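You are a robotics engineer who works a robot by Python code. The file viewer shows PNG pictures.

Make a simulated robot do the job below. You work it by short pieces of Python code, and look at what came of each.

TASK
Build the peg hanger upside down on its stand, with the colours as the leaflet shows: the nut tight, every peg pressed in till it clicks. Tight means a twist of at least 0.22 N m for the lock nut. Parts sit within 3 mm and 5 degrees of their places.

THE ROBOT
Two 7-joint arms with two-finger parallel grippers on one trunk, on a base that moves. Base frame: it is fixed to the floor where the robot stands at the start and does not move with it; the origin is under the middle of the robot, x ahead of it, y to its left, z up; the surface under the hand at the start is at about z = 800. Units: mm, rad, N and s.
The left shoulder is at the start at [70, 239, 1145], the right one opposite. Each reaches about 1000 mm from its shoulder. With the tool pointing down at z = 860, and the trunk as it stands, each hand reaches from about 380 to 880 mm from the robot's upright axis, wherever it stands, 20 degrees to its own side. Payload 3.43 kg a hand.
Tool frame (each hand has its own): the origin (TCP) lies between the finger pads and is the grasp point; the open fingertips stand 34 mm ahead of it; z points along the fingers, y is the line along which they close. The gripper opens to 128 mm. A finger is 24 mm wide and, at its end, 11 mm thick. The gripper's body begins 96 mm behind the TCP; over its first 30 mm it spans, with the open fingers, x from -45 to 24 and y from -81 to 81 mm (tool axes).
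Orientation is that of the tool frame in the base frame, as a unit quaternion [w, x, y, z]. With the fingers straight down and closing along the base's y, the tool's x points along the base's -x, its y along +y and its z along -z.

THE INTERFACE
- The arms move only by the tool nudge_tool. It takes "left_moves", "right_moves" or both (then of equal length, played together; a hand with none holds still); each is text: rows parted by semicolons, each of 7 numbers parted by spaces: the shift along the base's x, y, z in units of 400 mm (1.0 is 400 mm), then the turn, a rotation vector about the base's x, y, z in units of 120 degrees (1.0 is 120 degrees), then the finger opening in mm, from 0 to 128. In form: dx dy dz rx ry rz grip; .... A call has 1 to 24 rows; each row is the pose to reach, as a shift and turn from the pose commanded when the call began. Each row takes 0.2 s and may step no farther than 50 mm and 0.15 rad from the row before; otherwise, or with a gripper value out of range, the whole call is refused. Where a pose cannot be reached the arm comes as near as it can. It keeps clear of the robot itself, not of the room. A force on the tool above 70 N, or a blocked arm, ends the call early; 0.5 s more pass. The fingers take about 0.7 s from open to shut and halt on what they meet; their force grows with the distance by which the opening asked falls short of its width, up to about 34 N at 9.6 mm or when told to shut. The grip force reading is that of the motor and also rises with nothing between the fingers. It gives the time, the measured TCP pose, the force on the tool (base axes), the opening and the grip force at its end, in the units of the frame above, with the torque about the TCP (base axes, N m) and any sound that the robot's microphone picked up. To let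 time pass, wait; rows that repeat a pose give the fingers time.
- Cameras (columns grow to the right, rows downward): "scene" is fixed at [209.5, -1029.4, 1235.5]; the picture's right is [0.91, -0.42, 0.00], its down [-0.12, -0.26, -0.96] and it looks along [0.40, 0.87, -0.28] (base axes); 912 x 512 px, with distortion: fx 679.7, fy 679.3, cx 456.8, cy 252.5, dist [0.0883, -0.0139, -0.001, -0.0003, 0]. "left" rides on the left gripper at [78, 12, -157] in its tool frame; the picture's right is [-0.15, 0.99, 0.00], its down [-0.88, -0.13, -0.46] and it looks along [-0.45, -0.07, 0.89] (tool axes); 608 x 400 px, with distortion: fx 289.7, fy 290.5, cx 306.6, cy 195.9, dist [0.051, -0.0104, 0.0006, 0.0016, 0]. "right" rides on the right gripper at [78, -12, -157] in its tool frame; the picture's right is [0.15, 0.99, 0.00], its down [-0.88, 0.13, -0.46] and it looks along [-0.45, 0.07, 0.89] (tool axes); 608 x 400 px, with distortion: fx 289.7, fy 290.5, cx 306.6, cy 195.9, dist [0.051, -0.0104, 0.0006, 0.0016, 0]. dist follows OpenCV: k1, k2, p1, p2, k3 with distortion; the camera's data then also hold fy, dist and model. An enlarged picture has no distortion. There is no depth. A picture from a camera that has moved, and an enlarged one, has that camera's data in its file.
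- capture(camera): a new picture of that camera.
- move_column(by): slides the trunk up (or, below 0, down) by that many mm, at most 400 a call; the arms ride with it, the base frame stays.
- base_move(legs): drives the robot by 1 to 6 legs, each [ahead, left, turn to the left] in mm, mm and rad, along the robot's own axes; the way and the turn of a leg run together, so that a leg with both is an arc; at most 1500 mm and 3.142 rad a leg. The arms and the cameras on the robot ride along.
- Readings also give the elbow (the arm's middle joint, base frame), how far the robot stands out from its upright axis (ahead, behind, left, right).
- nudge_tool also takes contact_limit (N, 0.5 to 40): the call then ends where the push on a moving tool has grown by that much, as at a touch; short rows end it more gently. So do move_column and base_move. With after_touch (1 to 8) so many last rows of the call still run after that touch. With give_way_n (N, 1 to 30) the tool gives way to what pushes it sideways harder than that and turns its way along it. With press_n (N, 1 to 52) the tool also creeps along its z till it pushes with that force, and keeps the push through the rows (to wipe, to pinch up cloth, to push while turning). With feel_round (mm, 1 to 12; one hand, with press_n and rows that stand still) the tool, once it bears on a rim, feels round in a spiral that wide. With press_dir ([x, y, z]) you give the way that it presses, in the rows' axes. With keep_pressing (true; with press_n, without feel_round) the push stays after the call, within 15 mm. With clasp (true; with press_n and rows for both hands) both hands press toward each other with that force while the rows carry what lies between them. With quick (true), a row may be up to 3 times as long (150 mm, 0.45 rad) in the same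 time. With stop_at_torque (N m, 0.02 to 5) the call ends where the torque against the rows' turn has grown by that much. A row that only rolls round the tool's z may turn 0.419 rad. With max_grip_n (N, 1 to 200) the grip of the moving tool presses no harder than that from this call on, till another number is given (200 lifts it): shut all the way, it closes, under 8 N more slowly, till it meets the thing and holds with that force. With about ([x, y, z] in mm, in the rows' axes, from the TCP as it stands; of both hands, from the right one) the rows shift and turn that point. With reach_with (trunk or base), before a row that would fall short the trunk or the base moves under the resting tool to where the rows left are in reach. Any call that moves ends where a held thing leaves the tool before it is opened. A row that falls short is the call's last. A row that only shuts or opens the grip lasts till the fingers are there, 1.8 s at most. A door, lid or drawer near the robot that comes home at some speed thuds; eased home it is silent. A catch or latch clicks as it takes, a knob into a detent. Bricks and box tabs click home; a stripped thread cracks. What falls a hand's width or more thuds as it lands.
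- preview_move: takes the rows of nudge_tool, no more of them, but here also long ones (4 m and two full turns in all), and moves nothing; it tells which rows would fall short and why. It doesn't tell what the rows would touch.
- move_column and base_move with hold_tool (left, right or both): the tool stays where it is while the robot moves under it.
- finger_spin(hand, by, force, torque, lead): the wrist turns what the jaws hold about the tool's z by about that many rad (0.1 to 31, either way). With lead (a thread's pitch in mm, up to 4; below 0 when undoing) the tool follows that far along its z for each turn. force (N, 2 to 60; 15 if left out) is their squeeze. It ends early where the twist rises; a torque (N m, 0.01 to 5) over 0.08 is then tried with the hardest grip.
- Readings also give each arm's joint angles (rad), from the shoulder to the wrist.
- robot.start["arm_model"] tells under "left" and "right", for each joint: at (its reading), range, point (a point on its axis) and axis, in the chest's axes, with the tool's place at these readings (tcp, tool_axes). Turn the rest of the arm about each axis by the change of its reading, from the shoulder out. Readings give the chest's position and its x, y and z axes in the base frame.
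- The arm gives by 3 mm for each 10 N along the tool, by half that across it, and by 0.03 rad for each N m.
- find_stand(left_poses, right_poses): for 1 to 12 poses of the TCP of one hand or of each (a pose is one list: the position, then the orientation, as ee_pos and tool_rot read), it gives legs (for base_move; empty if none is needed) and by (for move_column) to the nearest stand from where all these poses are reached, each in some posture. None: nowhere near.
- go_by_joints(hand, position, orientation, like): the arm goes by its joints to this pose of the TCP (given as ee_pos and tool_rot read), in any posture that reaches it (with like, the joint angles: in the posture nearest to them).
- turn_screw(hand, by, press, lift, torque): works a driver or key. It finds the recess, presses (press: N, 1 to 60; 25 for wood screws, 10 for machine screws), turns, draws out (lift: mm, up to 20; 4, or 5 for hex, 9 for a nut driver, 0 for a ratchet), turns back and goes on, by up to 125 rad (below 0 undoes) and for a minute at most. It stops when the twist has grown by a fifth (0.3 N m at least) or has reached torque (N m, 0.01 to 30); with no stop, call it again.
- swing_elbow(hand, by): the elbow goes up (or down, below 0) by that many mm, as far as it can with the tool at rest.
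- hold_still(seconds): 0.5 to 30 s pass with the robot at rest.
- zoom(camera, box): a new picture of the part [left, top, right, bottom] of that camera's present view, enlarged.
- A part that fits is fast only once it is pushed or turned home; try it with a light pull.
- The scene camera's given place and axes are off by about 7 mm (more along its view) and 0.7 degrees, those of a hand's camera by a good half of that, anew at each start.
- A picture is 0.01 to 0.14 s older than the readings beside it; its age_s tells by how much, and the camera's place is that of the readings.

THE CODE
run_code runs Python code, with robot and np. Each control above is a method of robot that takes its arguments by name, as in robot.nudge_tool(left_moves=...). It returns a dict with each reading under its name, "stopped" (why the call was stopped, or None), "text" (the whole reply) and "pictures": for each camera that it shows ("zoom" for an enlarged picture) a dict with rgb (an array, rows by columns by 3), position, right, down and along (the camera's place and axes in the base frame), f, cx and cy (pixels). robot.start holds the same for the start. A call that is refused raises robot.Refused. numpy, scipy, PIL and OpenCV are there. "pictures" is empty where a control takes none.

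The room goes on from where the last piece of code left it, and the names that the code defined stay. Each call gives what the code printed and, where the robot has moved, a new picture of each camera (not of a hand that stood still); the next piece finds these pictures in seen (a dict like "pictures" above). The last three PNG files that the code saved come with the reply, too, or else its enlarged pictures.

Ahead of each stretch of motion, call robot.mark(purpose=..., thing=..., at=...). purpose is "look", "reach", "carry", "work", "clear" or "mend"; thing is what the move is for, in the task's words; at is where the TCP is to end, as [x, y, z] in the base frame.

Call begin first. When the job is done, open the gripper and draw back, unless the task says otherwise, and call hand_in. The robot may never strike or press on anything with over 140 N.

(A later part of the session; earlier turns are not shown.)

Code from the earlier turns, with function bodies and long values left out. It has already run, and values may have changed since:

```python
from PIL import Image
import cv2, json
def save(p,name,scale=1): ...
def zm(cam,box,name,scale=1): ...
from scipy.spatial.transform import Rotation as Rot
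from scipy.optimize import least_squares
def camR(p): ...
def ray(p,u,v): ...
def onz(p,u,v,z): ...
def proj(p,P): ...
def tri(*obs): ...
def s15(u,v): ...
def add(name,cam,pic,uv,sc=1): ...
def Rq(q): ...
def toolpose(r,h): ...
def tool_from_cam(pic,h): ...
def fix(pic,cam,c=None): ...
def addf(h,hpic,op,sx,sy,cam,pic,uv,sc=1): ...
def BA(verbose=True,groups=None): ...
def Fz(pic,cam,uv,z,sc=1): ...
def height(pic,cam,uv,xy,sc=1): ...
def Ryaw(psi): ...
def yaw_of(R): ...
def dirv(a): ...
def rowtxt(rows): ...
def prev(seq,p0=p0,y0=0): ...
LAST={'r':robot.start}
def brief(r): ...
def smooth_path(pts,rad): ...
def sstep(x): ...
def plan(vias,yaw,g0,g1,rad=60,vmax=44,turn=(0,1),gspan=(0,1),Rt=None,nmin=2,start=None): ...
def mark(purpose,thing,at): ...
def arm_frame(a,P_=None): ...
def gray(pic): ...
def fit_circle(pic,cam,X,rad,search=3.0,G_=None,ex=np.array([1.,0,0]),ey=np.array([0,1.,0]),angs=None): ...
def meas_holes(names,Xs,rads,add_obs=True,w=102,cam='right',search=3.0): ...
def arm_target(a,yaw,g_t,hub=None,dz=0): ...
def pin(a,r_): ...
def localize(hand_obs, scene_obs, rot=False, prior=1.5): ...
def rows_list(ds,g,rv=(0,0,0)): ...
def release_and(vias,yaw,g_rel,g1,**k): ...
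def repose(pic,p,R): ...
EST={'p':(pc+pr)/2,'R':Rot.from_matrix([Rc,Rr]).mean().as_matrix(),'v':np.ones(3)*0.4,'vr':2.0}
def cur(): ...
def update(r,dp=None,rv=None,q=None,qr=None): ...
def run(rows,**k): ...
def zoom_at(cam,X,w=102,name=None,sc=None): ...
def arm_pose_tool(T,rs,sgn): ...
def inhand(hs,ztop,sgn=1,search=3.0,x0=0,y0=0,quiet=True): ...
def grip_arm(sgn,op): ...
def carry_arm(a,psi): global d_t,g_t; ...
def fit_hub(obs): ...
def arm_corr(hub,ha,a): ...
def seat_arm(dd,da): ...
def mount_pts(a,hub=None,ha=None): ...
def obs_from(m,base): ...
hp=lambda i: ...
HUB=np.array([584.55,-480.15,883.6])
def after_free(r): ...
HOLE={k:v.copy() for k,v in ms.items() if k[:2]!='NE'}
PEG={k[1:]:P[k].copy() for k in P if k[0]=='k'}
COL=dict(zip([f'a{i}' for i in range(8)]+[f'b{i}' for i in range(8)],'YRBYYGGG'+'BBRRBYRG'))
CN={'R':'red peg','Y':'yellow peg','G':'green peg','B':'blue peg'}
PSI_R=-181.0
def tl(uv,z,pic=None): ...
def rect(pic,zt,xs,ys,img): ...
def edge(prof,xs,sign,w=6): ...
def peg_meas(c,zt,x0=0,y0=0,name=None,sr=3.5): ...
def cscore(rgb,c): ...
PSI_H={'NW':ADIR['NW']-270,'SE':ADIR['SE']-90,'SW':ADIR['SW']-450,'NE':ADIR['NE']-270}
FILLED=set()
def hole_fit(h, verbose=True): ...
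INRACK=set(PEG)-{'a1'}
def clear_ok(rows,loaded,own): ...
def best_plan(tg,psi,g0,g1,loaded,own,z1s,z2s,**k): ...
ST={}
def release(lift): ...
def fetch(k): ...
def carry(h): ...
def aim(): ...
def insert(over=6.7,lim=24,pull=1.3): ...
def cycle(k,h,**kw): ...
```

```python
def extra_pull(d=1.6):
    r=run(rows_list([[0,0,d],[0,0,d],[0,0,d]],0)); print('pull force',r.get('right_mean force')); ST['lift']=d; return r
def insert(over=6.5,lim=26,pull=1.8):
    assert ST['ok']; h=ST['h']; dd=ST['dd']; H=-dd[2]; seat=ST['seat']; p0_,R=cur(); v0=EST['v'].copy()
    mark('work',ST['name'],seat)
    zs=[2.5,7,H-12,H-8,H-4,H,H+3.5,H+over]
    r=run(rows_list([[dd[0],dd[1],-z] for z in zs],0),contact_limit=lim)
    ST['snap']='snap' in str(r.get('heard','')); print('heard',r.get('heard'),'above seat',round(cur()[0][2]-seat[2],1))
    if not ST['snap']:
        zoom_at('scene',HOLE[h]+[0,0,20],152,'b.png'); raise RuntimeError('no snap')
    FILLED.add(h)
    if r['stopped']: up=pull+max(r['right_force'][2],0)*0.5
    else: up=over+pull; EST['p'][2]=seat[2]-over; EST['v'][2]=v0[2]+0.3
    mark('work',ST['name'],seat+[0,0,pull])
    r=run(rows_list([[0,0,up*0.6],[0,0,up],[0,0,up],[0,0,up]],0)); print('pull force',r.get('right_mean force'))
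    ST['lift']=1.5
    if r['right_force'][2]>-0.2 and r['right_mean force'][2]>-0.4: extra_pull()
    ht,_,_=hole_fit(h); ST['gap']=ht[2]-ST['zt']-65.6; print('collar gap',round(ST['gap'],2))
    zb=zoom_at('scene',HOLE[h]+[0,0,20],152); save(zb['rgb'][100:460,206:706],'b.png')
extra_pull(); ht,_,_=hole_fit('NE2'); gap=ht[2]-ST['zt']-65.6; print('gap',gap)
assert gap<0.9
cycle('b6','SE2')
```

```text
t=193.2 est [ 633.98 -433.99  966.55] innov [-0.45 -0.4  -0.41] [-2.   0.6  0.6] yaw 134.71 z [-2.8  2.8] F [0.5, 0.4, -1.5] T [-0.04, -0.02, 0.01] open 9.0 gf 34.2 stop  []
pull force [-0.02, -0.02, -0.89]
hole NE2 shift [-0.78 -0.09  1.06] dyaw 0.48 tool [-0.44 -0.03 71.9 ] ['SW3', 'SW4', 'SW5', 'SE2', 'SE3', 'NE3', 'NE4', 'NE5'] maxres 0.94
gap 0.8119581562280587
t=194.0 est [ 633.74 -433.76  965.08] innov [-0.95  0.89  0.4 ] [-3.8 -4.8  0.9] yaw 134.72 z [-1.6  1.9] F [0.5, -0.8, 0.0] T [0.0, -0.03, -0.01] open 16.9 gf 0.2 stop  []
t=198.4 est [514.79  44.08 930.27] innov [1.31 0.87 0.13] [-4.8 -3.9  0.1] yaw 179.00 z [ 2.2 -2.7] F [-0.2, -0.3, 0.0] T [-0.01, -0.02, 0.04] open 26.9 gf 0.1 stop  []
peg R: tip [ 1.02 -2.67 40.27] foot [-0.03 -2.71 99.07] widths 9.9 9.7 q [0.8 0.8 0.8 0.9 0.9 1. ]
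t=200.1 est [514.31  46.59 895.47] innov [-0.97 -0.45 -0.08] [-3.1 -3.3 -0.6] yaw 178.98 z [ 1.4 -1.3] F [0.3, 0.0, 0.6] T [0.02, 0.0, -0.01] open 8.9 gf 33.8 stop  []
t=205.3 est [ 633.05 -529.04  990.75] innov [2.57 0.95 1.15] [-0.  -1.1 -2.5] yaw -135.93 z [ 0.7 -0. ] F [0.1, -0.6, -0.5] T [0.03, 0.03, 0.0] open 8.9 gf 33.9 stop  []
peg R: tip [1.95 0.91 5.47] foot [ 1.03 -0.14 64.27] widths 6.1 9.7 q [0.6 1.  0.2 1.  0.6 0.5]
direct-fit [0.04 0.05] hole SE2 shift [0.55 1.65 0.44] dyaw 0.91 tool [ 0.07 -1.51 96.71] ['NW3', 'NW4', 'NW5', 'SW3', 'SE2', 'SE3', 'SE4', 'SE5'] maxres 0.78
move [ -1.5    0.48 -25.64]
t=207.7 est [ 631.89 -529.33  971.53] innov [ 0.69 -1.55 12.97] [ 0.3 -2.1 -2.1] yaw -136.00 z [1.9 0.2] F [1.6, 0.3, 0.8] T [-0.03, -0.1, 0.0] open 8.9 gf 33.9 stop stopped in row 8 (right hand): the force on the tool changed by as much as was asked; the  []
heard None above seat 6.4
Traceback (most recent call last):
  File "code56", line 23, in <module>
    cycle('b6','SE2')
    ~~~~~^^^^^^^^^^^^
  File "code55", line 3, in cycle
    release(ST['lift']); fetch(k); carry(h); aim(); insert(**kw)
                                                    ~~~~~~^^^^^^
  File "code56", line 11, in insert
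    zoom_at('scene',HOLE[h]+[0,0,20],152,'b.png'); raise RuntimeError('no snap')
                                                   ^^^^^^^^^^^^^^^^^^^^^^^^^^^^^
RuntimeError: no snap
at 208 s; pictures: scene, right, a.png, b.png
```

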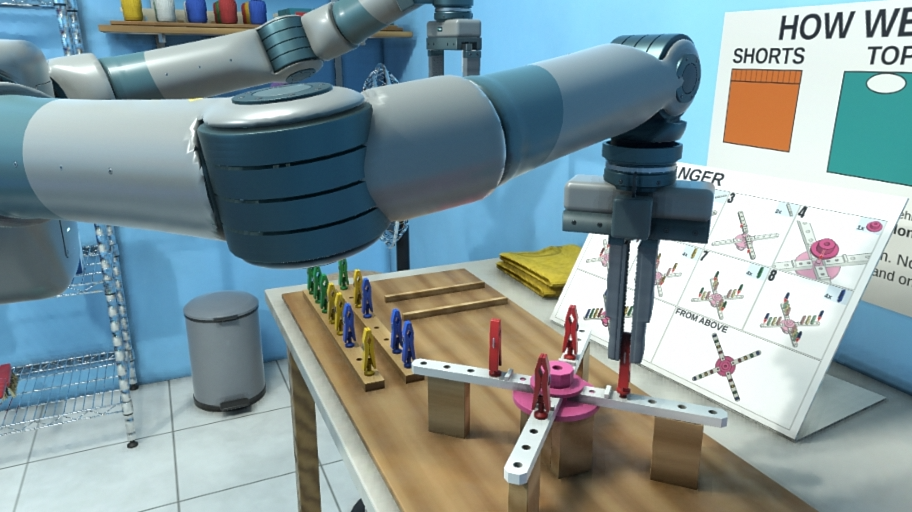

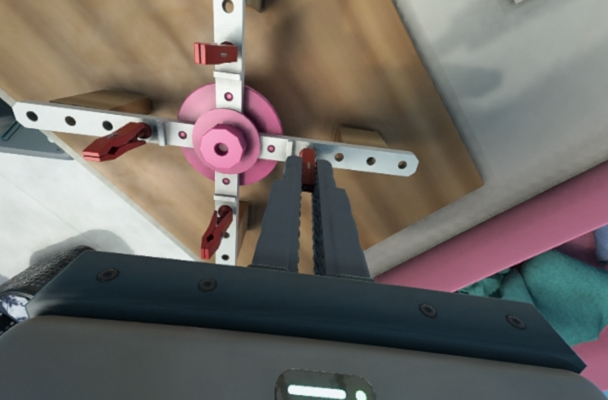

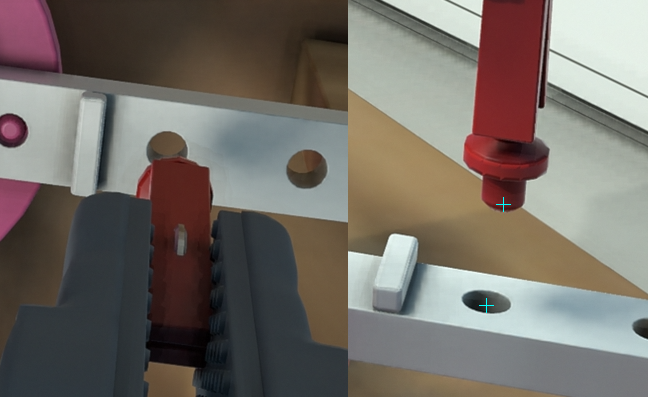

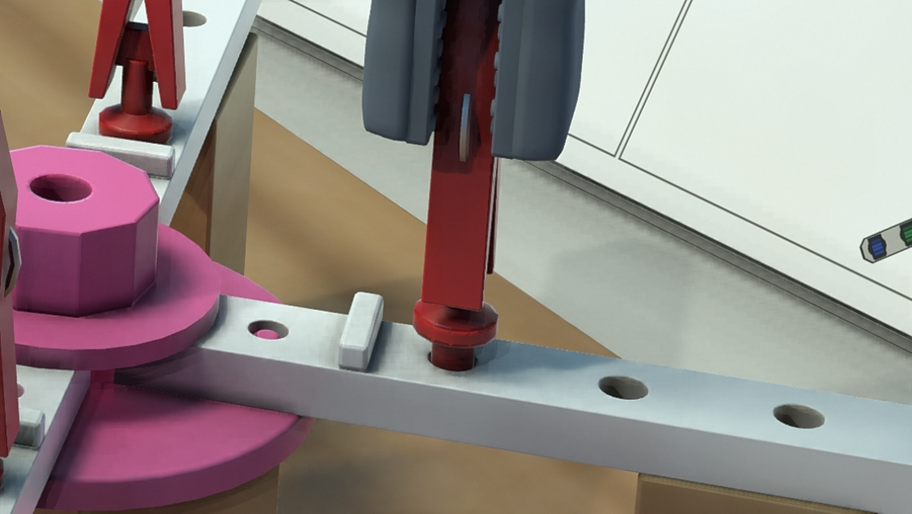

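```python
FILLED.add('SE2'); ht,dy_,n=hole_fit('SE2'); FILLED.discard('SE2')
tip,foot,q=peg_meas('R',ST['zt'])
p,R=cur()
z1=zoom_at('right',p+R@np.array([0,0,60]),102,'a.png')
z2=zoom_at('scene',HOLE['SE2']+[0,0,6],60,'b.png')
print(LAST['r']['text'][-400:])
```

```text
hole SE2 shift [0.89 0.68 1.13] dyaw 1.04 tool [ 0.54 -0.02 76.8 ] ['NW3', 'NW4', 'NW5', 'SW3', 'SE3', 'SE4', 'SE5'] maxres 0.79
peg R: tip [1.92 0.36 5.47] foot [ 1.11  0.07 64.27] widths 7.3 9.8 q [0.8 1.  0.8 1.  0.5 0.7]
avel left (down, up): [-621.0, 319.0]
robot x, y, heading: [1.0, -3.6, -0.001]
stands out: [788.0, 299.0, 377.0, 674.0]
chest position: [6.0, -1.1, 1139.9]
chest axes: [[1.0, 0.0002, -0.005], [-0.0002, 1.0, 0.0018], [0.005, -0.0018, 1.0]]
stopped in row 8 (right hand): the force on the tool changed by as much as was asked; the commanded pose now lies on the row's line, as far along as the tool got
at 208 s; pictures: a.png, b.png
```

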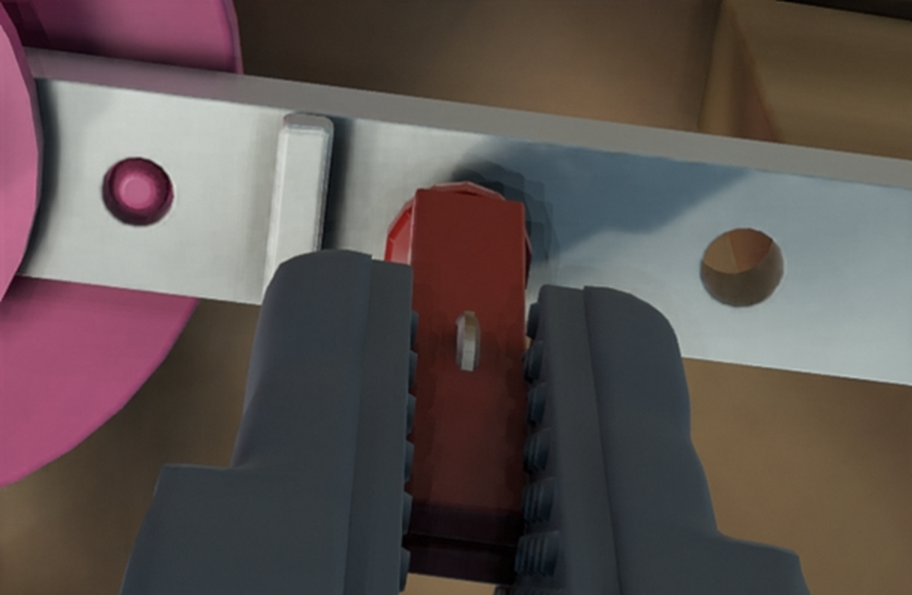

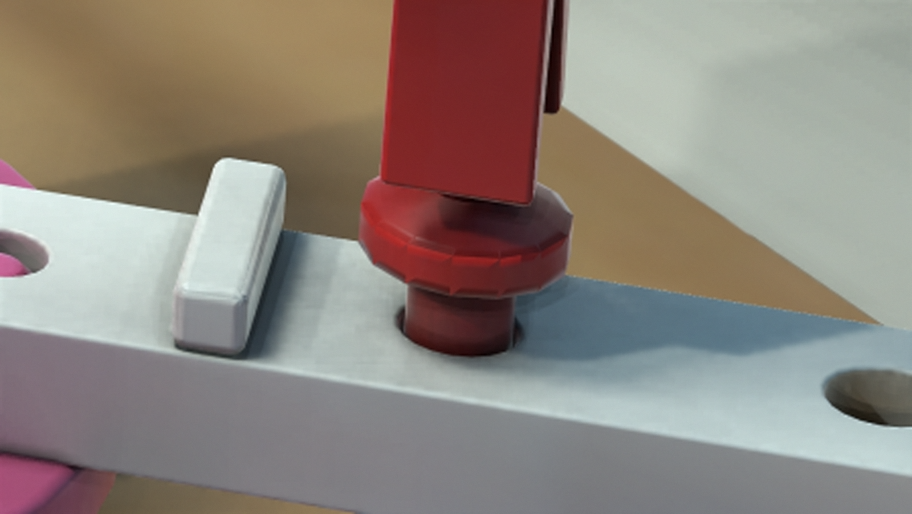

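```python
p,R=cur(); dd=R@np.array([-0.3,0,5.7]); seat=p+dd; H=-dd[2]
mark('work','red peg',seat)
r=run(rows_list([[dd[0],dd[1],-z] for z in (3,6,9,11.5,H+7.5)],0),contact_limit=36)
print(r.get('heard'),cur()[0][2]-seat[2])
z2=zoom_at('scene',HOLE['SE2']+[0,0,6],100,'b.png')
```

```text
t=209.0 est [ 631.57 -529.78  965.77] innov [-0.31 -0.64  7.49] [-4.1 -8.2 -2.7] yaw -136.06 z [ 5.1 -1.5] F [2.4, -1.2, 14.3] T [-0.15, -0.19, -0.03] open 8.9 gf 34.2 stop  ['heard: snap']
snap -0.05983979563097819
at 209 s; pictures: scene, right, b.png
```

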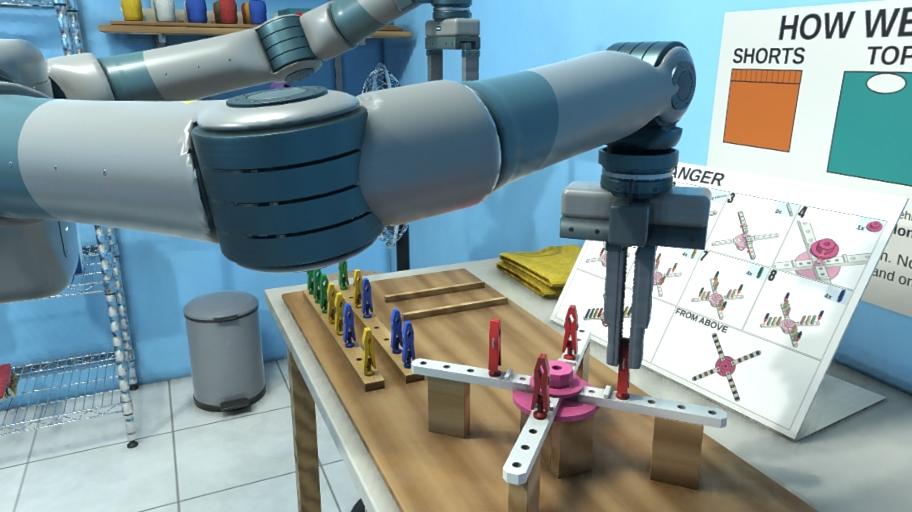

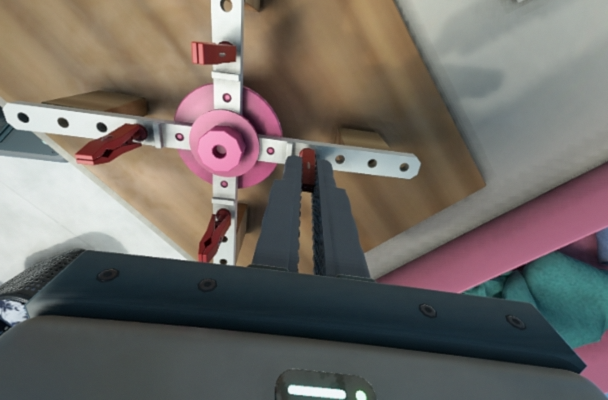

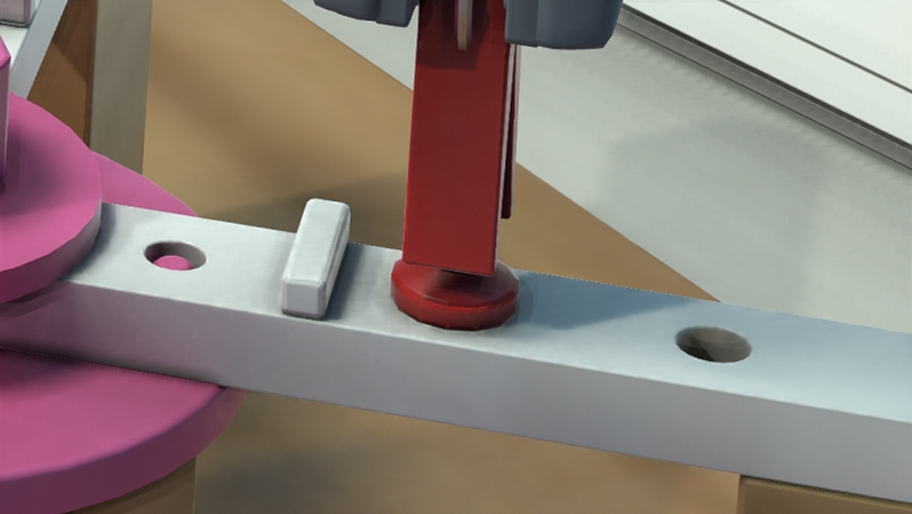

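```python
def pull_test(up):
    h=ST['h']; mark('work',ST['name'],ST['seat']+[0,0,1.5])
    r=run(rows_list([[0,0,up*0.6],[0,0,up],[0,0,up],[0,0,up]],0)); print('pull force',r.get('right_mean force'))
    ST['lift']=1.5
    if r['right_force'][2]>-0.2 and r['right_mean force'][2]>-0.4: extra_pull()
    ht,_,_=hole_fit(h); ST['gap']=ht[2]-ST['zt']-65.6; print('collar gap',round(ST['gap'],2))
    zb=zoom_at('scene',HOLE[h]+[0,0,20],152); save(zb['rgb'][100:460,206:706],'b.png')
def insert(over=7.5,lim=36,pull=1.8):
    assert ST['ok']; h=ST['h']; dd=ST['dd']; H=-dd[2]; seat=ST['seat']; p0_,R=cur(); v0=EST['v'].copy()
    mark('work',ST['name'],seat)
    zs=[2.5,7,H-12,H-8,H-4,H,H+4,H+over]
    r=run(rows_list([[dd[0],dd[1],-z] for z in zs],0),contact_limit=lim)
    ST['snap']='snap' in str(r.get('heard','')); print('heard',r.get('heard'),'above seat',round(cur()[0][2]-seat[2],1))
    if not ST['snap']:
        zoom_at('scene',HOLE[h]+[0,0,20],152,'b.png'); raise RuntimeError('no snap')
    FILLED.add(h)
    if r['stopped']: up=pull+max(r['right_force'][2],0)*0.5
    else: up=over+pull; EST['p'][2]=seat[2]-over; EST['v'][2]=v0[2]+0.3
    pull_test(up)
def rescan():
    got={}
    for k_,X in HOLE.items():
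        if k_ in FILLED: continue
        z=zoom_at('scene',X,152); Y,r_,e,sc=fit_circle(z,'scene',X,4.0,3.5)
        if sc>45 and e<0.1 and abs(r_-4)<0.15: got[k_]=Y
    if len(set(k_[:2] for k_ in got))<2: print('rescan: too few',list(got)); return
    ks=list(got); A=np.array([HOLE[k_] for k_ in ks]); B=np.array([got[k_] for k_ in ks])
    f=lambda x,A:HUB+(A-HUB)@Rot.from_rotvec([0,0,x[2]]).as_matrix().T+[x[0],x[1],0]
    s=least_squares(lambda x:(f(x,A)-B).ravel(),np.zeros(3),loss='soft_l1',f_scale=.3)
    for k_ in HOLE: HOLE[k_]=f(s.x,HOLE[k_])
    for a in PSI_H: PSI_H[a]+=np.degrees(s.x[2])
    print('rescan',s.x[:2],np.degrees(s.x[2]).round(2),'res',{k_:(got[k_]-HOLE[k_])[:2].round(1).tolist() for k_ in ks if np.linalg.norm(got[k_]-HOLE[k_])>0.4},len(ks))
def cycle(k,h,go=True,**kw):
    release(ST['lift']); fetch(k); rescan(); carry(h); aim()
    if go: insert(**kw)
FILLED.add('SE2'); ST['seat']=seat; EST['p'][2]=seat[2]-7.5; EST['v'][2]=1
pull_test(7.5+1.5)
assert ST['gap']<1.2
cycle('a0','NW3',go=False)
```

```text
t=210.0 est [ 631.54 -529.7   966.22] innov [-0.1   0.25 -1.54] [ 0.   2.3 -0. ] yaw -136.06 z [ 4.3 -1.4] F [2.9, -1.6, -2.2] T [-0.14, -0.21, -0.01] open 8.9 gf 33.8 stop  []
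pull force [2.35, -0.73, -0.92]
hole SE2 shift [ 0.79 -0.14  1.17] dyaw 0.63 tool [ 0.37  0.28 71.45] ['NW3', 'NW4', 'SE3', 'SE4', 'SE5'] maxres 0.16
collar gap 0.38
t=210.8 est [ 631.11 -529.76  965.35] innov [-1.61 -0.22  1.44] [ 5.2  9.3 -0.4] yaw -136.07 z [ 1.8 -0. ] F [0.4, -0.7, 0.3] T [0.03, 0.01, -0.02] open 16.6 gf 0.1 stop  []
t=214.1 est [ 453.47 -240.32  931.06] innov [-2.15  0.61  1.43] [7.  1.8 2.1] yaw 179.07 z [-1.  4.] F [0.1, -0.1, 0.2] T [0.02, 0.01, 0.01] open 25.7 gf 0.1 stop  []
peg Y: tip [ 2.63 -0.16 41.06] foot [ 2.37  0.48 99.86] widths 9.9 9.6 q [0.6 1.  0.9 0.8 0.7 0.7]
t=216.2 est [ 455.45 -240.19  895.73] innov [-0.65  1.02  0.53] [-3.1  1.3  2.3] yaw 179.05 z [-0.5 -1.3] F [-0.3, 0.6, 3.4] T [0.05, 0.02, -0.02] open 8.7 gf 34.4 stop  []
rescan [-0.37  0.16] 0.58 res {'SW5': [-0.4, 0.4], 'NE5': [-0.4, -0.1]} 10
t=219.4 est [ 517.8  -412.26  989.89] innov [-0.11 -1.12 -0.81] [-3.2 -0.5  0.3] yaw -134.85 z [ 0.3 -1.7] F [-0.2, -0.2, 0.3] T [0.0, 0.01, 0.01] open 8.7 gf 33.9 stop  []
peg Y: tip [3.26 0.11 5.73] foot [ 0.48 -0.03 64.53] widths 7.8 9.4 q [0.3 1.  0.8 0.8 0.6 0.5]
direct-fit [ 0.02 -0.01] hole NW3 shift [-0.02 -0.8   1.08] dyaw 0.16 tool [-0.01  0.06 95.22] ['NW3', 'NW4', 'NW5', 'SE3', 'SE4', 'SE5', 'NE3'] maxres 0.47
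move [ -0.09  -0.36 -23.89]
at 219 s; pictures: scene, right, b.png, a.png
```

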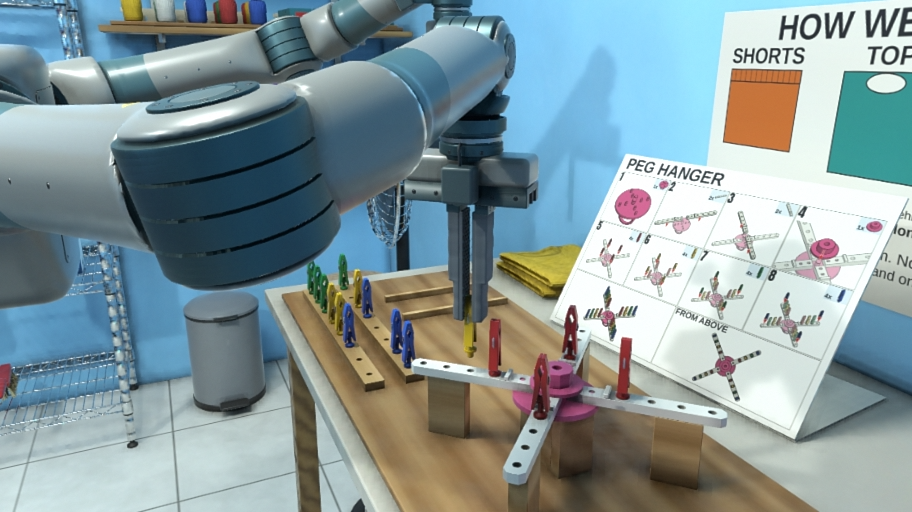

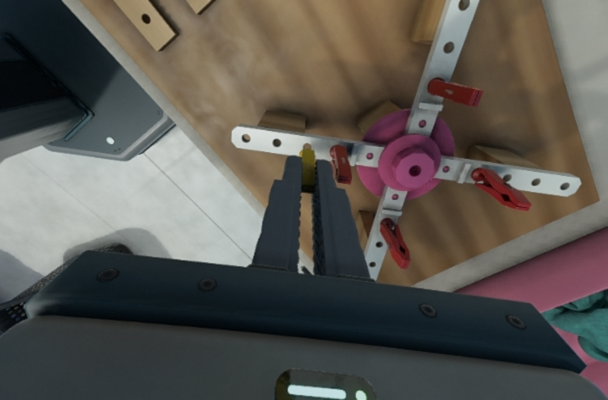

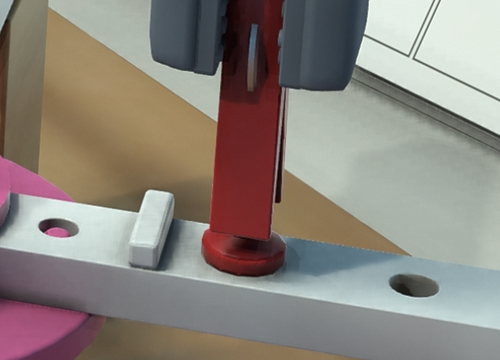

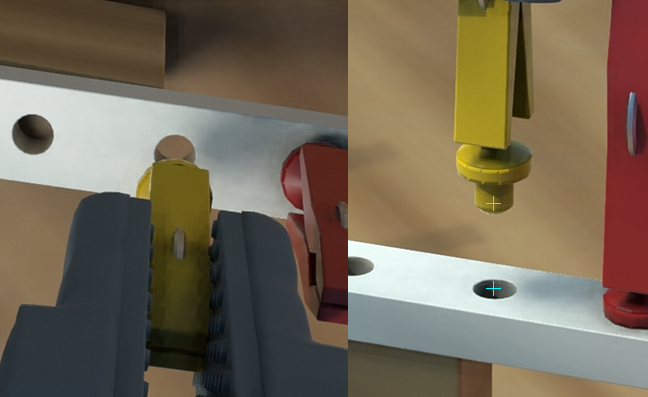

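```python
insert(); assert ST['gap']<1.2
cycle('a3','SW3')
```

```text
t=221.4 est [ 517.76 -412.63  965.57] innov [ 0.12 -0.02  7.11] [-1.1 -2.3  0.3] yaw -134.84 z [ 1.2 -2.2] F [-0.7, -0.1, 18.2] T [-0.03, 0.06, -0.03] open 8.7 gf 34.3 stop  ['heard: snap']
heard snap above seat -0.4
t=222.6 est [ 518.17 -412.64  967.23] innov [ 1.26 -0.03 -1.  ] [1.4 2.9 0.8] yaw -134.83 z [ 0.3 -1.7] F [0.0, -0.2, -0.9] T [-0.06, -0.03, -0.02] open 8.7 gf 34.0 stop  []
pull force [0.03, 0.33, -0.93]
hole NW3 shift [ 0.19 -0.95  2.15] dyaw 0.19 tool [ 0.01 -0.21 71.48] ['NW4', 'NW5', 'SE3', 'SE4', 'SE5', 'NE3'] maxres 0.44
collar gap 0.15
t=223.2 est [ 518.31 -412.75  965.56] innov [ 0.48 -0.4  -0.43] [2.2 2.6 0.1] yaw -134.83 z [-0.5 -1.1] F [0.0, -0.2, -0.2] T [-0.02, 0.02, -0.03] open 16.8 gf 0.0 stop  []
t=226.3 est [457.22 -96.71 930.01] innov [ 0.31  1.46 -0.33] [-1.2 -3.2  1.8] yaw 179.06 z [ 1.8 -0.7] F [0.2, -0.1, -0.8] T [0.02, -0.05, 0.02] open 26.3 gf 0.0 stop  []
peg Y: tip [ 2.97 -0.33 40.01] foot [ 0.4  -0.06 98.81] widths 10.0 9.6 q [0.8 0.9 0.8 0.7 0.6 0.5]
t=228.1 est [456.98 -96.87 895.63] innov [-1.26 -0.72  0.31] [ 1.1 -1.5  3. ] yaw 179.07 z [0.6 0.4] F [0.0, 0.9, 0.5] T [0.04, -0.02, 0.02] open 8.9 gf 34.3 stop  []
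rescan [ 0.06 -0.03] -0.12 res {'SW5': [-0.4, 0.4], 'NE5': [-0.4, -0.1]} 9
t=232.0 est [ 515.55 -547.13  990.26] innov [-1.06 -0.65  0.05] [-1.1 -1.5 -5.3] yaw 134.73 z [ 0.9 -0.6] F [0.0, -0.7, -0.5] T [-0.02, 0.01, -0.01] open 8.9 gf 34.1 stop  []
peg Y: tip [ 1.66 -0.01  5.63] foot [ 1.34  0.02 64.43] widths 9.4 9.4 q [0.3 1.  0.  0.1 0.6 0.4]
direct-fit [ 0.13 -0.02] hole SW3 shift [-0.65 -0.47  0.67] dyaw 0.04 tool [ 0.05  0.02 95.99] ['SW3', 'SW4', 'SW5', 'NE3', 'NE4'] maxres 0.17
move [ -0.83   0.68 -24.76]
t=234.0 est [ 514.58 -546.7   964.91] innov [-0.33 -0.59  6.97] [-3.6 -2.3 -2.8] yaw 134.66 z [ 1.9 -2.2] F [-0.6, -2.3, 15.7] T [-0.14, 0.07, 0.01] open 8.9 gf 34.2 stop  ['heard: snap']
heard snap above seat -0.6
t=234.9 est [ 514.56 -546.55  966.78] innov [-0.06  0.46 -0.89] [ 2.3  2.1 -0. ] yaw 134.66 z [ 1.2 -1.4] F [0.8, -0.8, -0.8] T [-0.01, -0.04, -0.02] open 8.9 gf 34.7 stop  []
pull force [-0.17, 0.19, -0.98]
hole SW3 shift [-1.66 -0.37  1.01] dyaw -0.38 tool [ 0.24  0.42 72.17] ['SW4', 'SW5', 'NE3'] maxres 0.14
collar gap 0.93
at 235 s; pictures: scene, right, a.png, b.png
```

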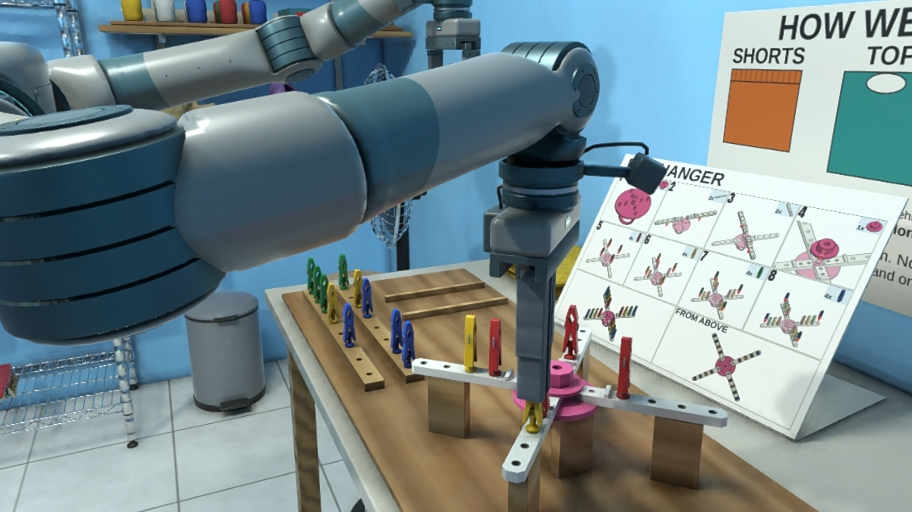

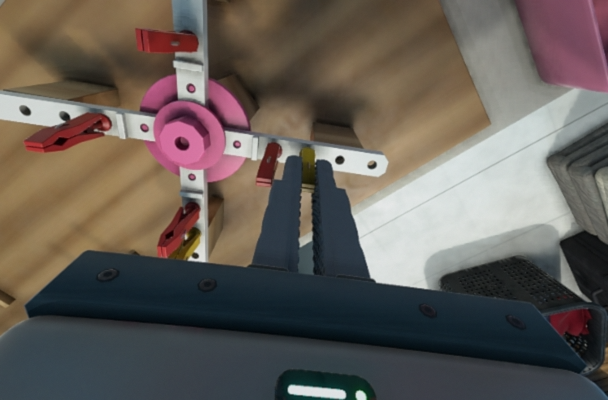

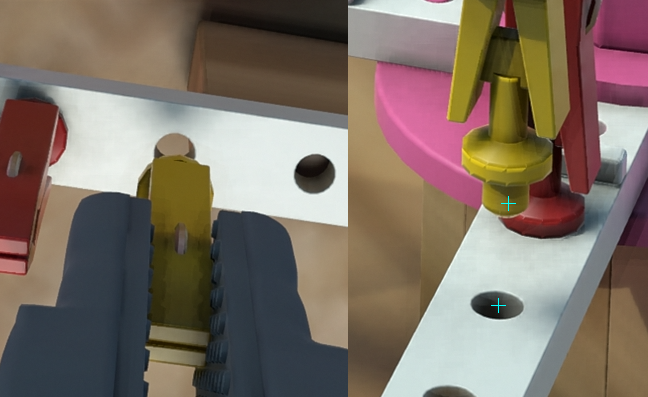

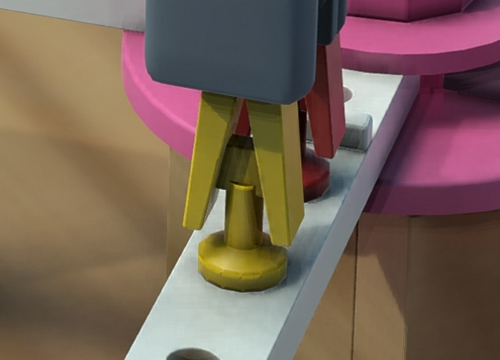

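```python
def aim(name='a.png'):
    h=ST['h']; zt=ST['zt']; tip,foot,q=peg_meas(ST['c'],zt); ht,dyaw,n=hole_fit(h)
    p,R=cur(); stem=np.array([foot[0]-0.4,-0.1,zt+65.6]); ST['dd']=R@(ht-stem); ST['seat']=p+ST['dd']; ST['ht']=ht; print('move',ST['dd'])
    ST['ok']=q[1]>0.4 and n>=3 and abs(foot[0])<3 and np.linalg.norm(ST['dd'][:2])<4
    za=zoom_at('right',p+R@np.array([0,0,70]),130); zb=zoom_at('scene',p+R@np.array([0,0,78]),152)
    im=np.ascontiguousarray(zb['rgb']).copy(); off=p+R@ht-HOLE[h]
    for t in (stem+[0,0,7],ht): u=proj(fix(zb,'scene'),p+R@t-off)[0]; cv2.drawMarker(im,(int(round(u[0])),int(round(u[1]))),(0,255,255),cv2.MARKER_CROSS,14,1)
    ST['img']=np.hstack([za['rgb'][:,130:478],im[58:455,306:606]]); save(ST['img'],name)
cycle('a4','NE3'); assert ST['gap']<1.5
Image.open('b.png').save('c.png')
cycle('b5','SE3')
```

```text
t=235.6 est [ 515.   -546.71  965.58] innov [ 1.54 -0.56  0.76] [ 2.   3.5 -0.4] yaw 134.65 z [ 0.2 -0.9] F [0.4, 0.0, -0.6] T [0.0, -0.01, 0.01] open 16.8 gf 0.0 stop  []
t=239.9 est [458.69 -49.51 930.43] innov [1.21 0.75 0.4 ] [-3.4  1.3 -2.3] yaw 178.92 z [-0.7 -1.9] F [0.7, -0.5, -0.6] T [0.01, -0.01, -0.01] open 26.0 gf 0.0 stop  []
peg Y: tip [ 1.99 -0.81 40.43] foot [-0.53 -0.69 99.23] widths 9.9 9.6 q [0.8 0.8 0.8 0.6 0.7 0.6]
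t=241.6 est [458.17 -49.   895.61] innov [ 0.21 -0.53  0.26] [5.1 0.3 7.9] yaw 179.19 z [-0.2  2.2] F [-0.5, 0.6, -0.6] T [0.0, 0.0, -0.02] open 8.6 gf 33.9 stop  []
rescan [ 0.13 -0.06] -0.1 res {'SW4': [-0.4, 0.5], 'SW5': [-0.6, 0.7]} 8
t=245.7 est [ 653.74 -414.25  991.28] innov [ 0.06 -1.85  1.79] [ 0.7  2.3 -2.2] yaw 134.85 z [-1.4  0.4] F [-1.3, 0.6, -0.8] T [0.02, -0.01, 0.0] open 8.6 gf 33.9 stop  []
peg Y: tip [ 1.4  -0.01  5.61] foot [ 0.89 -0.01 64.41] widths 9.4 9.5 q [0.2 1.  0.  0.3 0.6 0.5]
direct-fit [ 0.08 -0.07] hole NE3 shift [-0.64 -0.62 -0.34] dyaw -0.04 tool [-0.59  0.06 98.02] ['SW4', 'SW5', 'SE3', 'NE3', 'NE4', 'NE5'] maxres 1.29
move [ -0.91   0.66 -26.81]
t=247.7 est [ 652.44 -412.71  972.36] innov [-0.89  2.04 15.42] [-2.8 -4.6 -0.7] yaw 134.83 z [ 0.6 -0.8] F [-1.5, -2.2, 29.5] T [-0.18, 0.18, -0.01] open 8.6 gf 33.9 stop  []
heard None above seat 7.9
Traceback (most recent call last):
  File "code61", line 10, in <module>
    cycle('a4','NE3'); assert ST['gap']<1.5
    ~~~~~^^^^^^^^^^^^
  File "code59", line 36, in cycle
    if go: insert(**kw)
           ~~~~~~^^^^^^
  File "code59", line 16, in insert
    zoom_at('scene',HOLE[h]+[0,0,20],152,'b.png'); raise RuntimeError('no snap')
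                                                   ^^^^^^^^^^^^^^^^^^^^^^^^^^^^^
RuntimeError: no snap
at 248 s; pictures: scene, right, a.png, b.png
```

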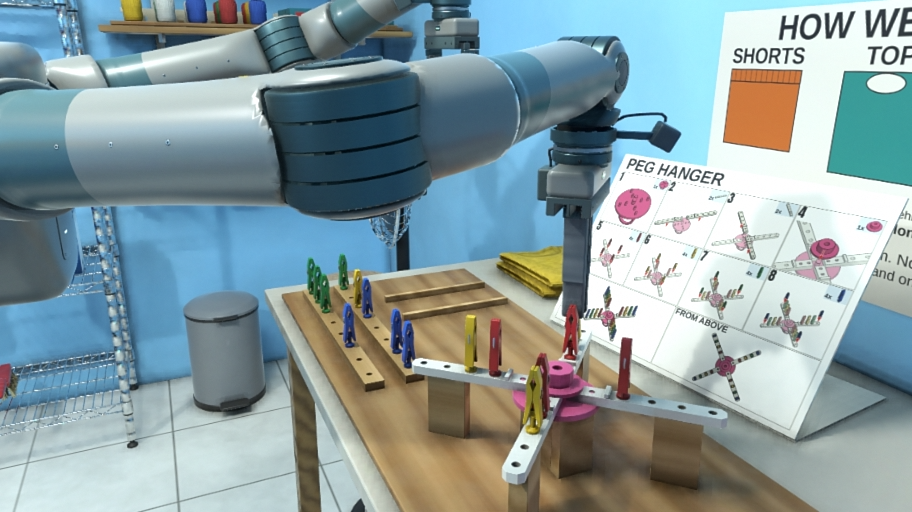

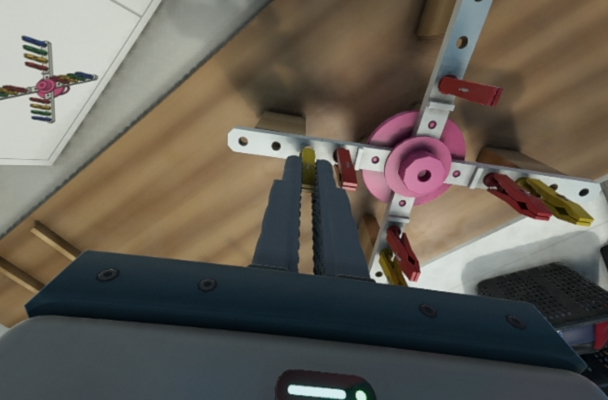

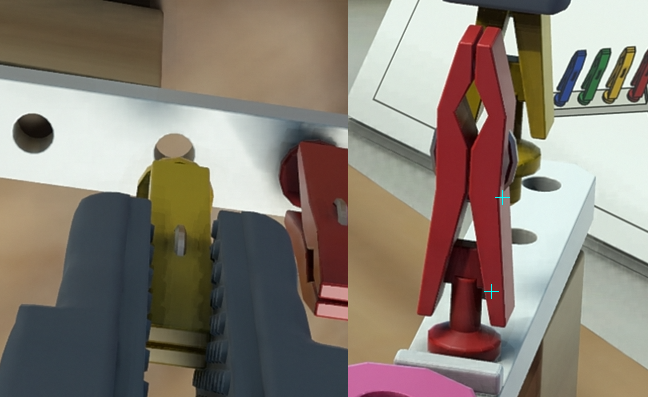

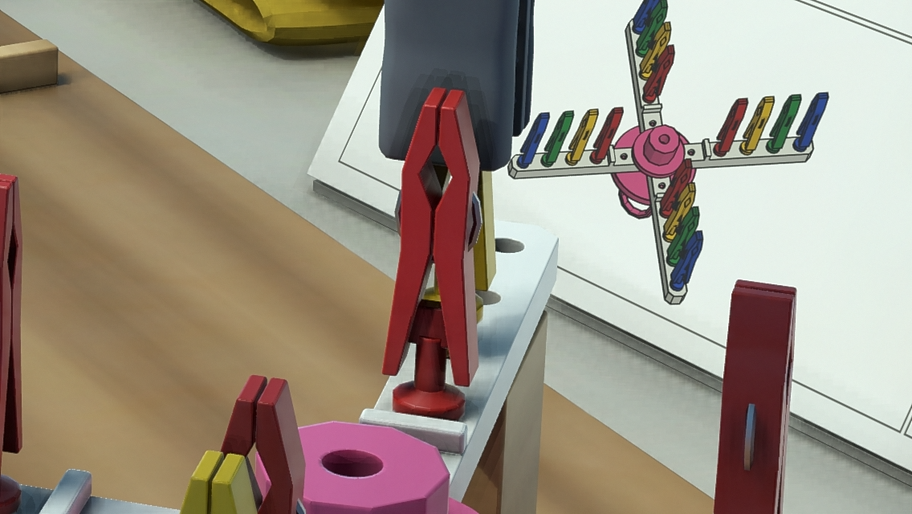

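```python
FILLED.add('NE3'); ht,dy_,n=hole_fit('NE3'); FILLED.discard('NE3')
tip,foot,q=peg_meas('Y',ST['zt'],name='b.png')
p,R=cur()
for k_ in ('NE4','NE5'):
    z=zoom_at('right',HOLE[k_]); Y,r_,e,sc=fit_circle(z,'right',HOLE[k_],4.0,3.5); print(k_,R.T@(Y-p),r_,e)
z1=zoom_at('right',p+R@np.array([0,0,60]),102,'a.png')
print(LAST['r']['chest position'],LAST['r']['trunk travel left (down, up)'])
```

```text
hole NE3 shift [-0.12 -1.91  0.45] dyaw -0.04 tool [ 2.39  0.84 78.31] ['SW4', 'SW5', 'SE3', 'NE4', 'NE5'] maxres 1.45
peg Y: tip [ 1.4  -0.02  5.61] foot [ 0.76  0.1  64.41] widths 9.4 9.5 q [0.3 1.  0.  0.3 0.8 0.6]
NE4 [  2.25 -27.31  78.76] 4.058277353954095 0.0339878057116539
NE5 [  2.16 -55.32  78.76] 4.0570841294984055 0.030199138688911324
[2.1, 0.6, 1136.9] [-617.0, 323.0]
at 248 s; pictures: b.png, a.png
```

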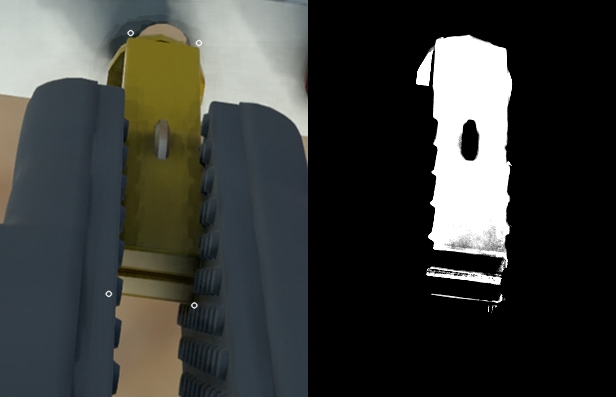

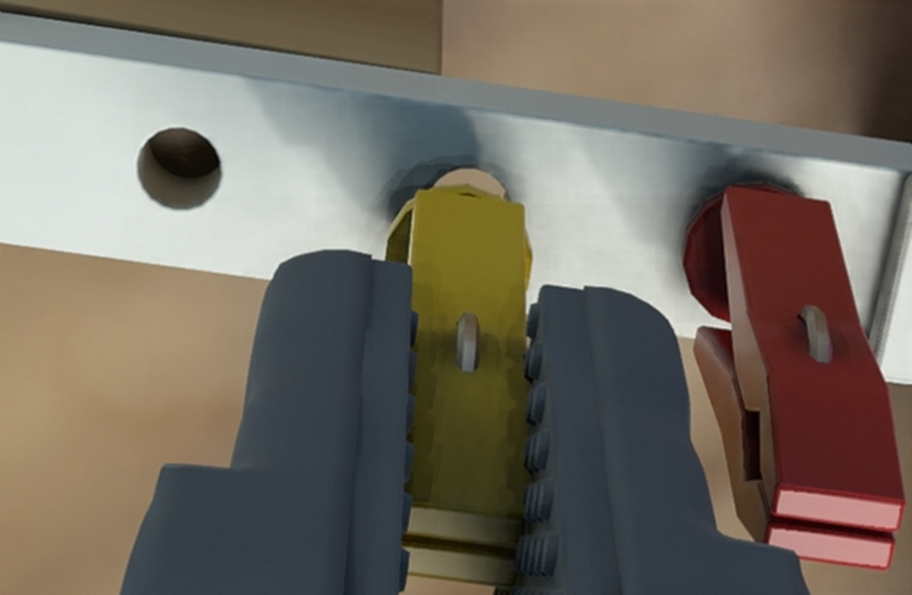

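```python
p,R=cur(); lat=R@np.array([1.8,0.7,0]); EST['p'][2]=ST['seat'][2]-7.5; EST['v'][2]=1.0
mark('mend','yellow peg',ST['seat']+lat+[0,0,10])
r=run(rows_list([[0,0,8],[0,0,15],[lat[0]*.5,lat[1]*.5,17.5],[lat[0],lat[1],17.5]],0))
def near_fit(h):
    # target hole in the tool frame from the free holes further out on the same arm
    p,R=cur(); i=int(h[2]); FILLED.add(h); ht,_,_=hole_fit(h); FILLED.discard(h); zp=(p+R@ht)[2]; out=[]
    for j in range(i+1,6):
        k_=h[:2]+str(j); X=HOLE[k_]+(p+R@ht-HOLE[h]); z=zoom_at('right',X); Y,r_,e,sc=fit_circle(z,'right',X,4.0,3.0)
        if sc>35 and e<0.09: out.append(R.T@(Y-(HOLE[k_]-HOLE[h])-p))
    print('from neighbours',np.array(out)); return out[0] if out else ht
ht=near_fit('NE3'); tip,foot,q=peg_meas('Y',ST['zt'])
```

```text
t=248.9 est [ 652.74 -413.96  973.85] innov [-1.35  1.49 -0.85] [ 2.   2.2 -1.6] yaw 134.79 z [-0.2 -0.1] F [0.6, 0.5, -0.8] T [0.0, -0.02, 0.01] open 8.6 gf 34.1 stop  []
hole NE3 shift [-0.35 -1.26  0.11] dyaw 0.16 tool [ 0.75 -0.13 80.14] ['SW4', 'SW5', 'SE3', 'NE4', 'NE5'] maxres 1.34
from neighbours [[ 0.69 -0.15 80.14]
 [ 0.54 -0.04 80.14]]
peg Y: tip [ 1.28 -0.01  5.61] foot [ 1.2   0.11 64.41] widths 9.4 9.6 q [0.3 1.  0.  0.3 0.7 0.5]
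at 249 s; pictures: scene, 625_zoom.png, 626_zoom.png, 627_zoom.png
```

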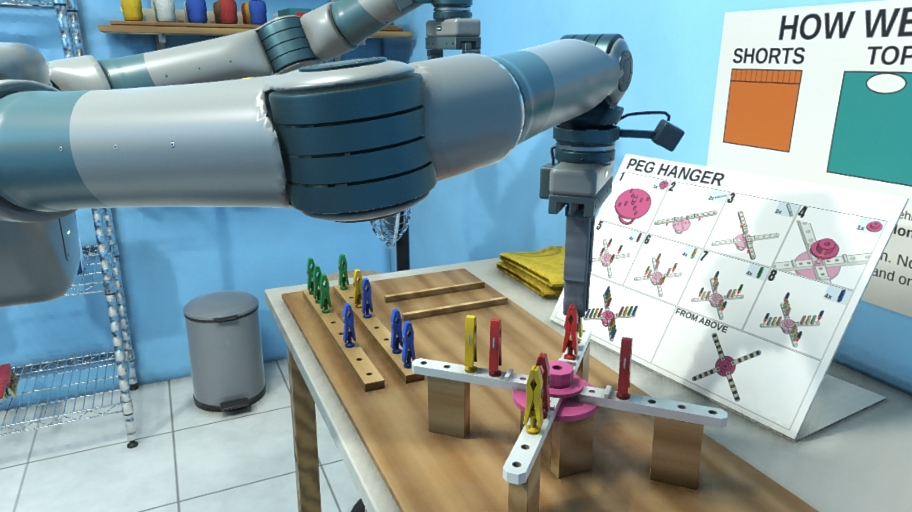

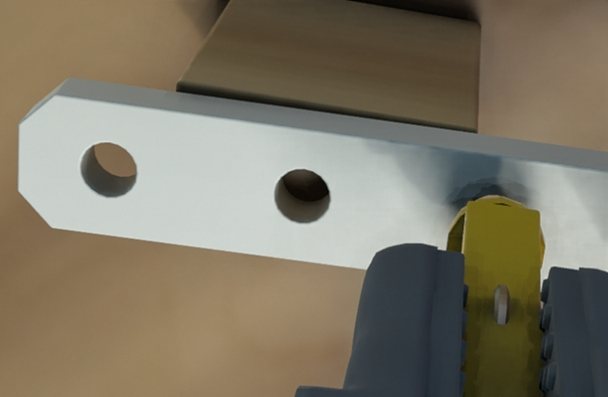

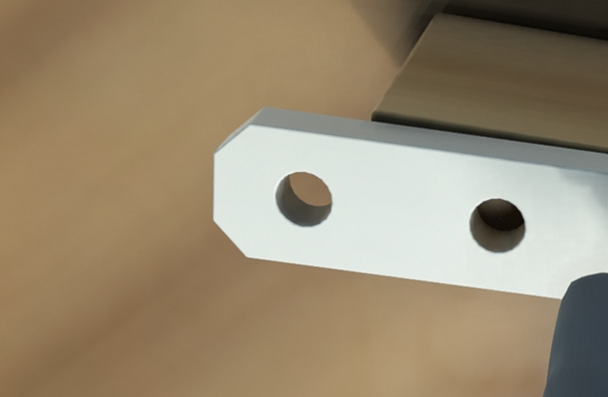

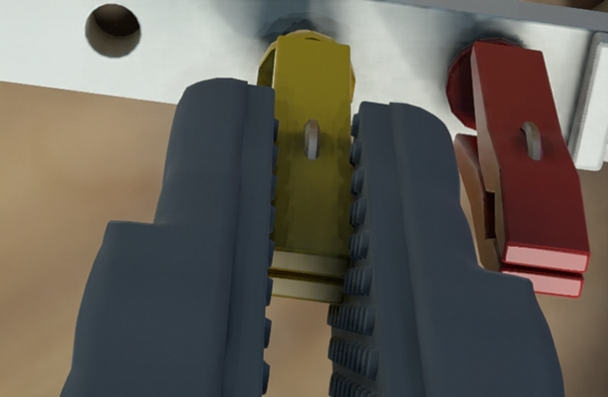

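```python
def press(dd,over=7.0,lim=36,pull=1.8):
    h=ST['h']; H=-dd[2]; p,R=cur(); seat=ST['seat']=p+dd; v0=EST['v'].copy()
    mark('work',ST['name'],seat)
    zs=[max(H-8.3,0.5),H-4.5,H,H+4,H+over]
    r=run(rows_list([[dd[0],dd[1],-z] for z in zs],0),contact_limit=lim)
    ST['snap']='snap' in str(r.get('heard','')); print('heard',r.get('heard'),'above seat',round(cur()[0][2]-seat[2],1))
    if not ST['snap']:
        zoom_at('scene',HOLE[h]+[0,0,20],152,'b.png'); raise RuntimeError('no snap')
    FILLED.add(h)
    if r['stopped']: up=pull+max(r['right_force'][2],0)*0.5
    else: up=over+pull; EST['p'][2]=seat[2]-over; EST['v'][2]=v0[2]+0.3
    pull_test(up)
p,R=cur(); press(R@(ht-np.array([0.6,-0.1,ST['zt']+65.6])))
```

```text
t=250.2 est [ 652.52 -413.88  964.03] innov [-1.03  0.35  6.17] [ 3.6  0.4 -0. ] yaw 134.79 z [-0.3  1. ] F [-2.1, 0.8, 11.6] T [0.09, 0.08, 0.03] open 8.6 gf 34.1 stop  ['heard: snap']
heard snap above seat -0.9
t=251.0 est [ 652.65 -413.96  966.23] innov [ 0.47 -0.29 -0.81] [ 0.7  1.8 -1.1] yaw 134.78 z [-0.8  1.2] F [0.0, 0.4, -1.2] T [0.02, 0.02, -0.01] open 8.6 gf 33.8 stop  []
pull force [-0.09, -0.1, -1.15]
hole NE3 shift [-0.77 -1.16  1.02] dyaw -0.26 tool [ 0.54  0.06 71.61] ['SW4', 'SE3', 'NE4', 'NE5'] maxres 1.17
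collar gap 0.4
at 251 s; pictures: scene, right, b.png
```

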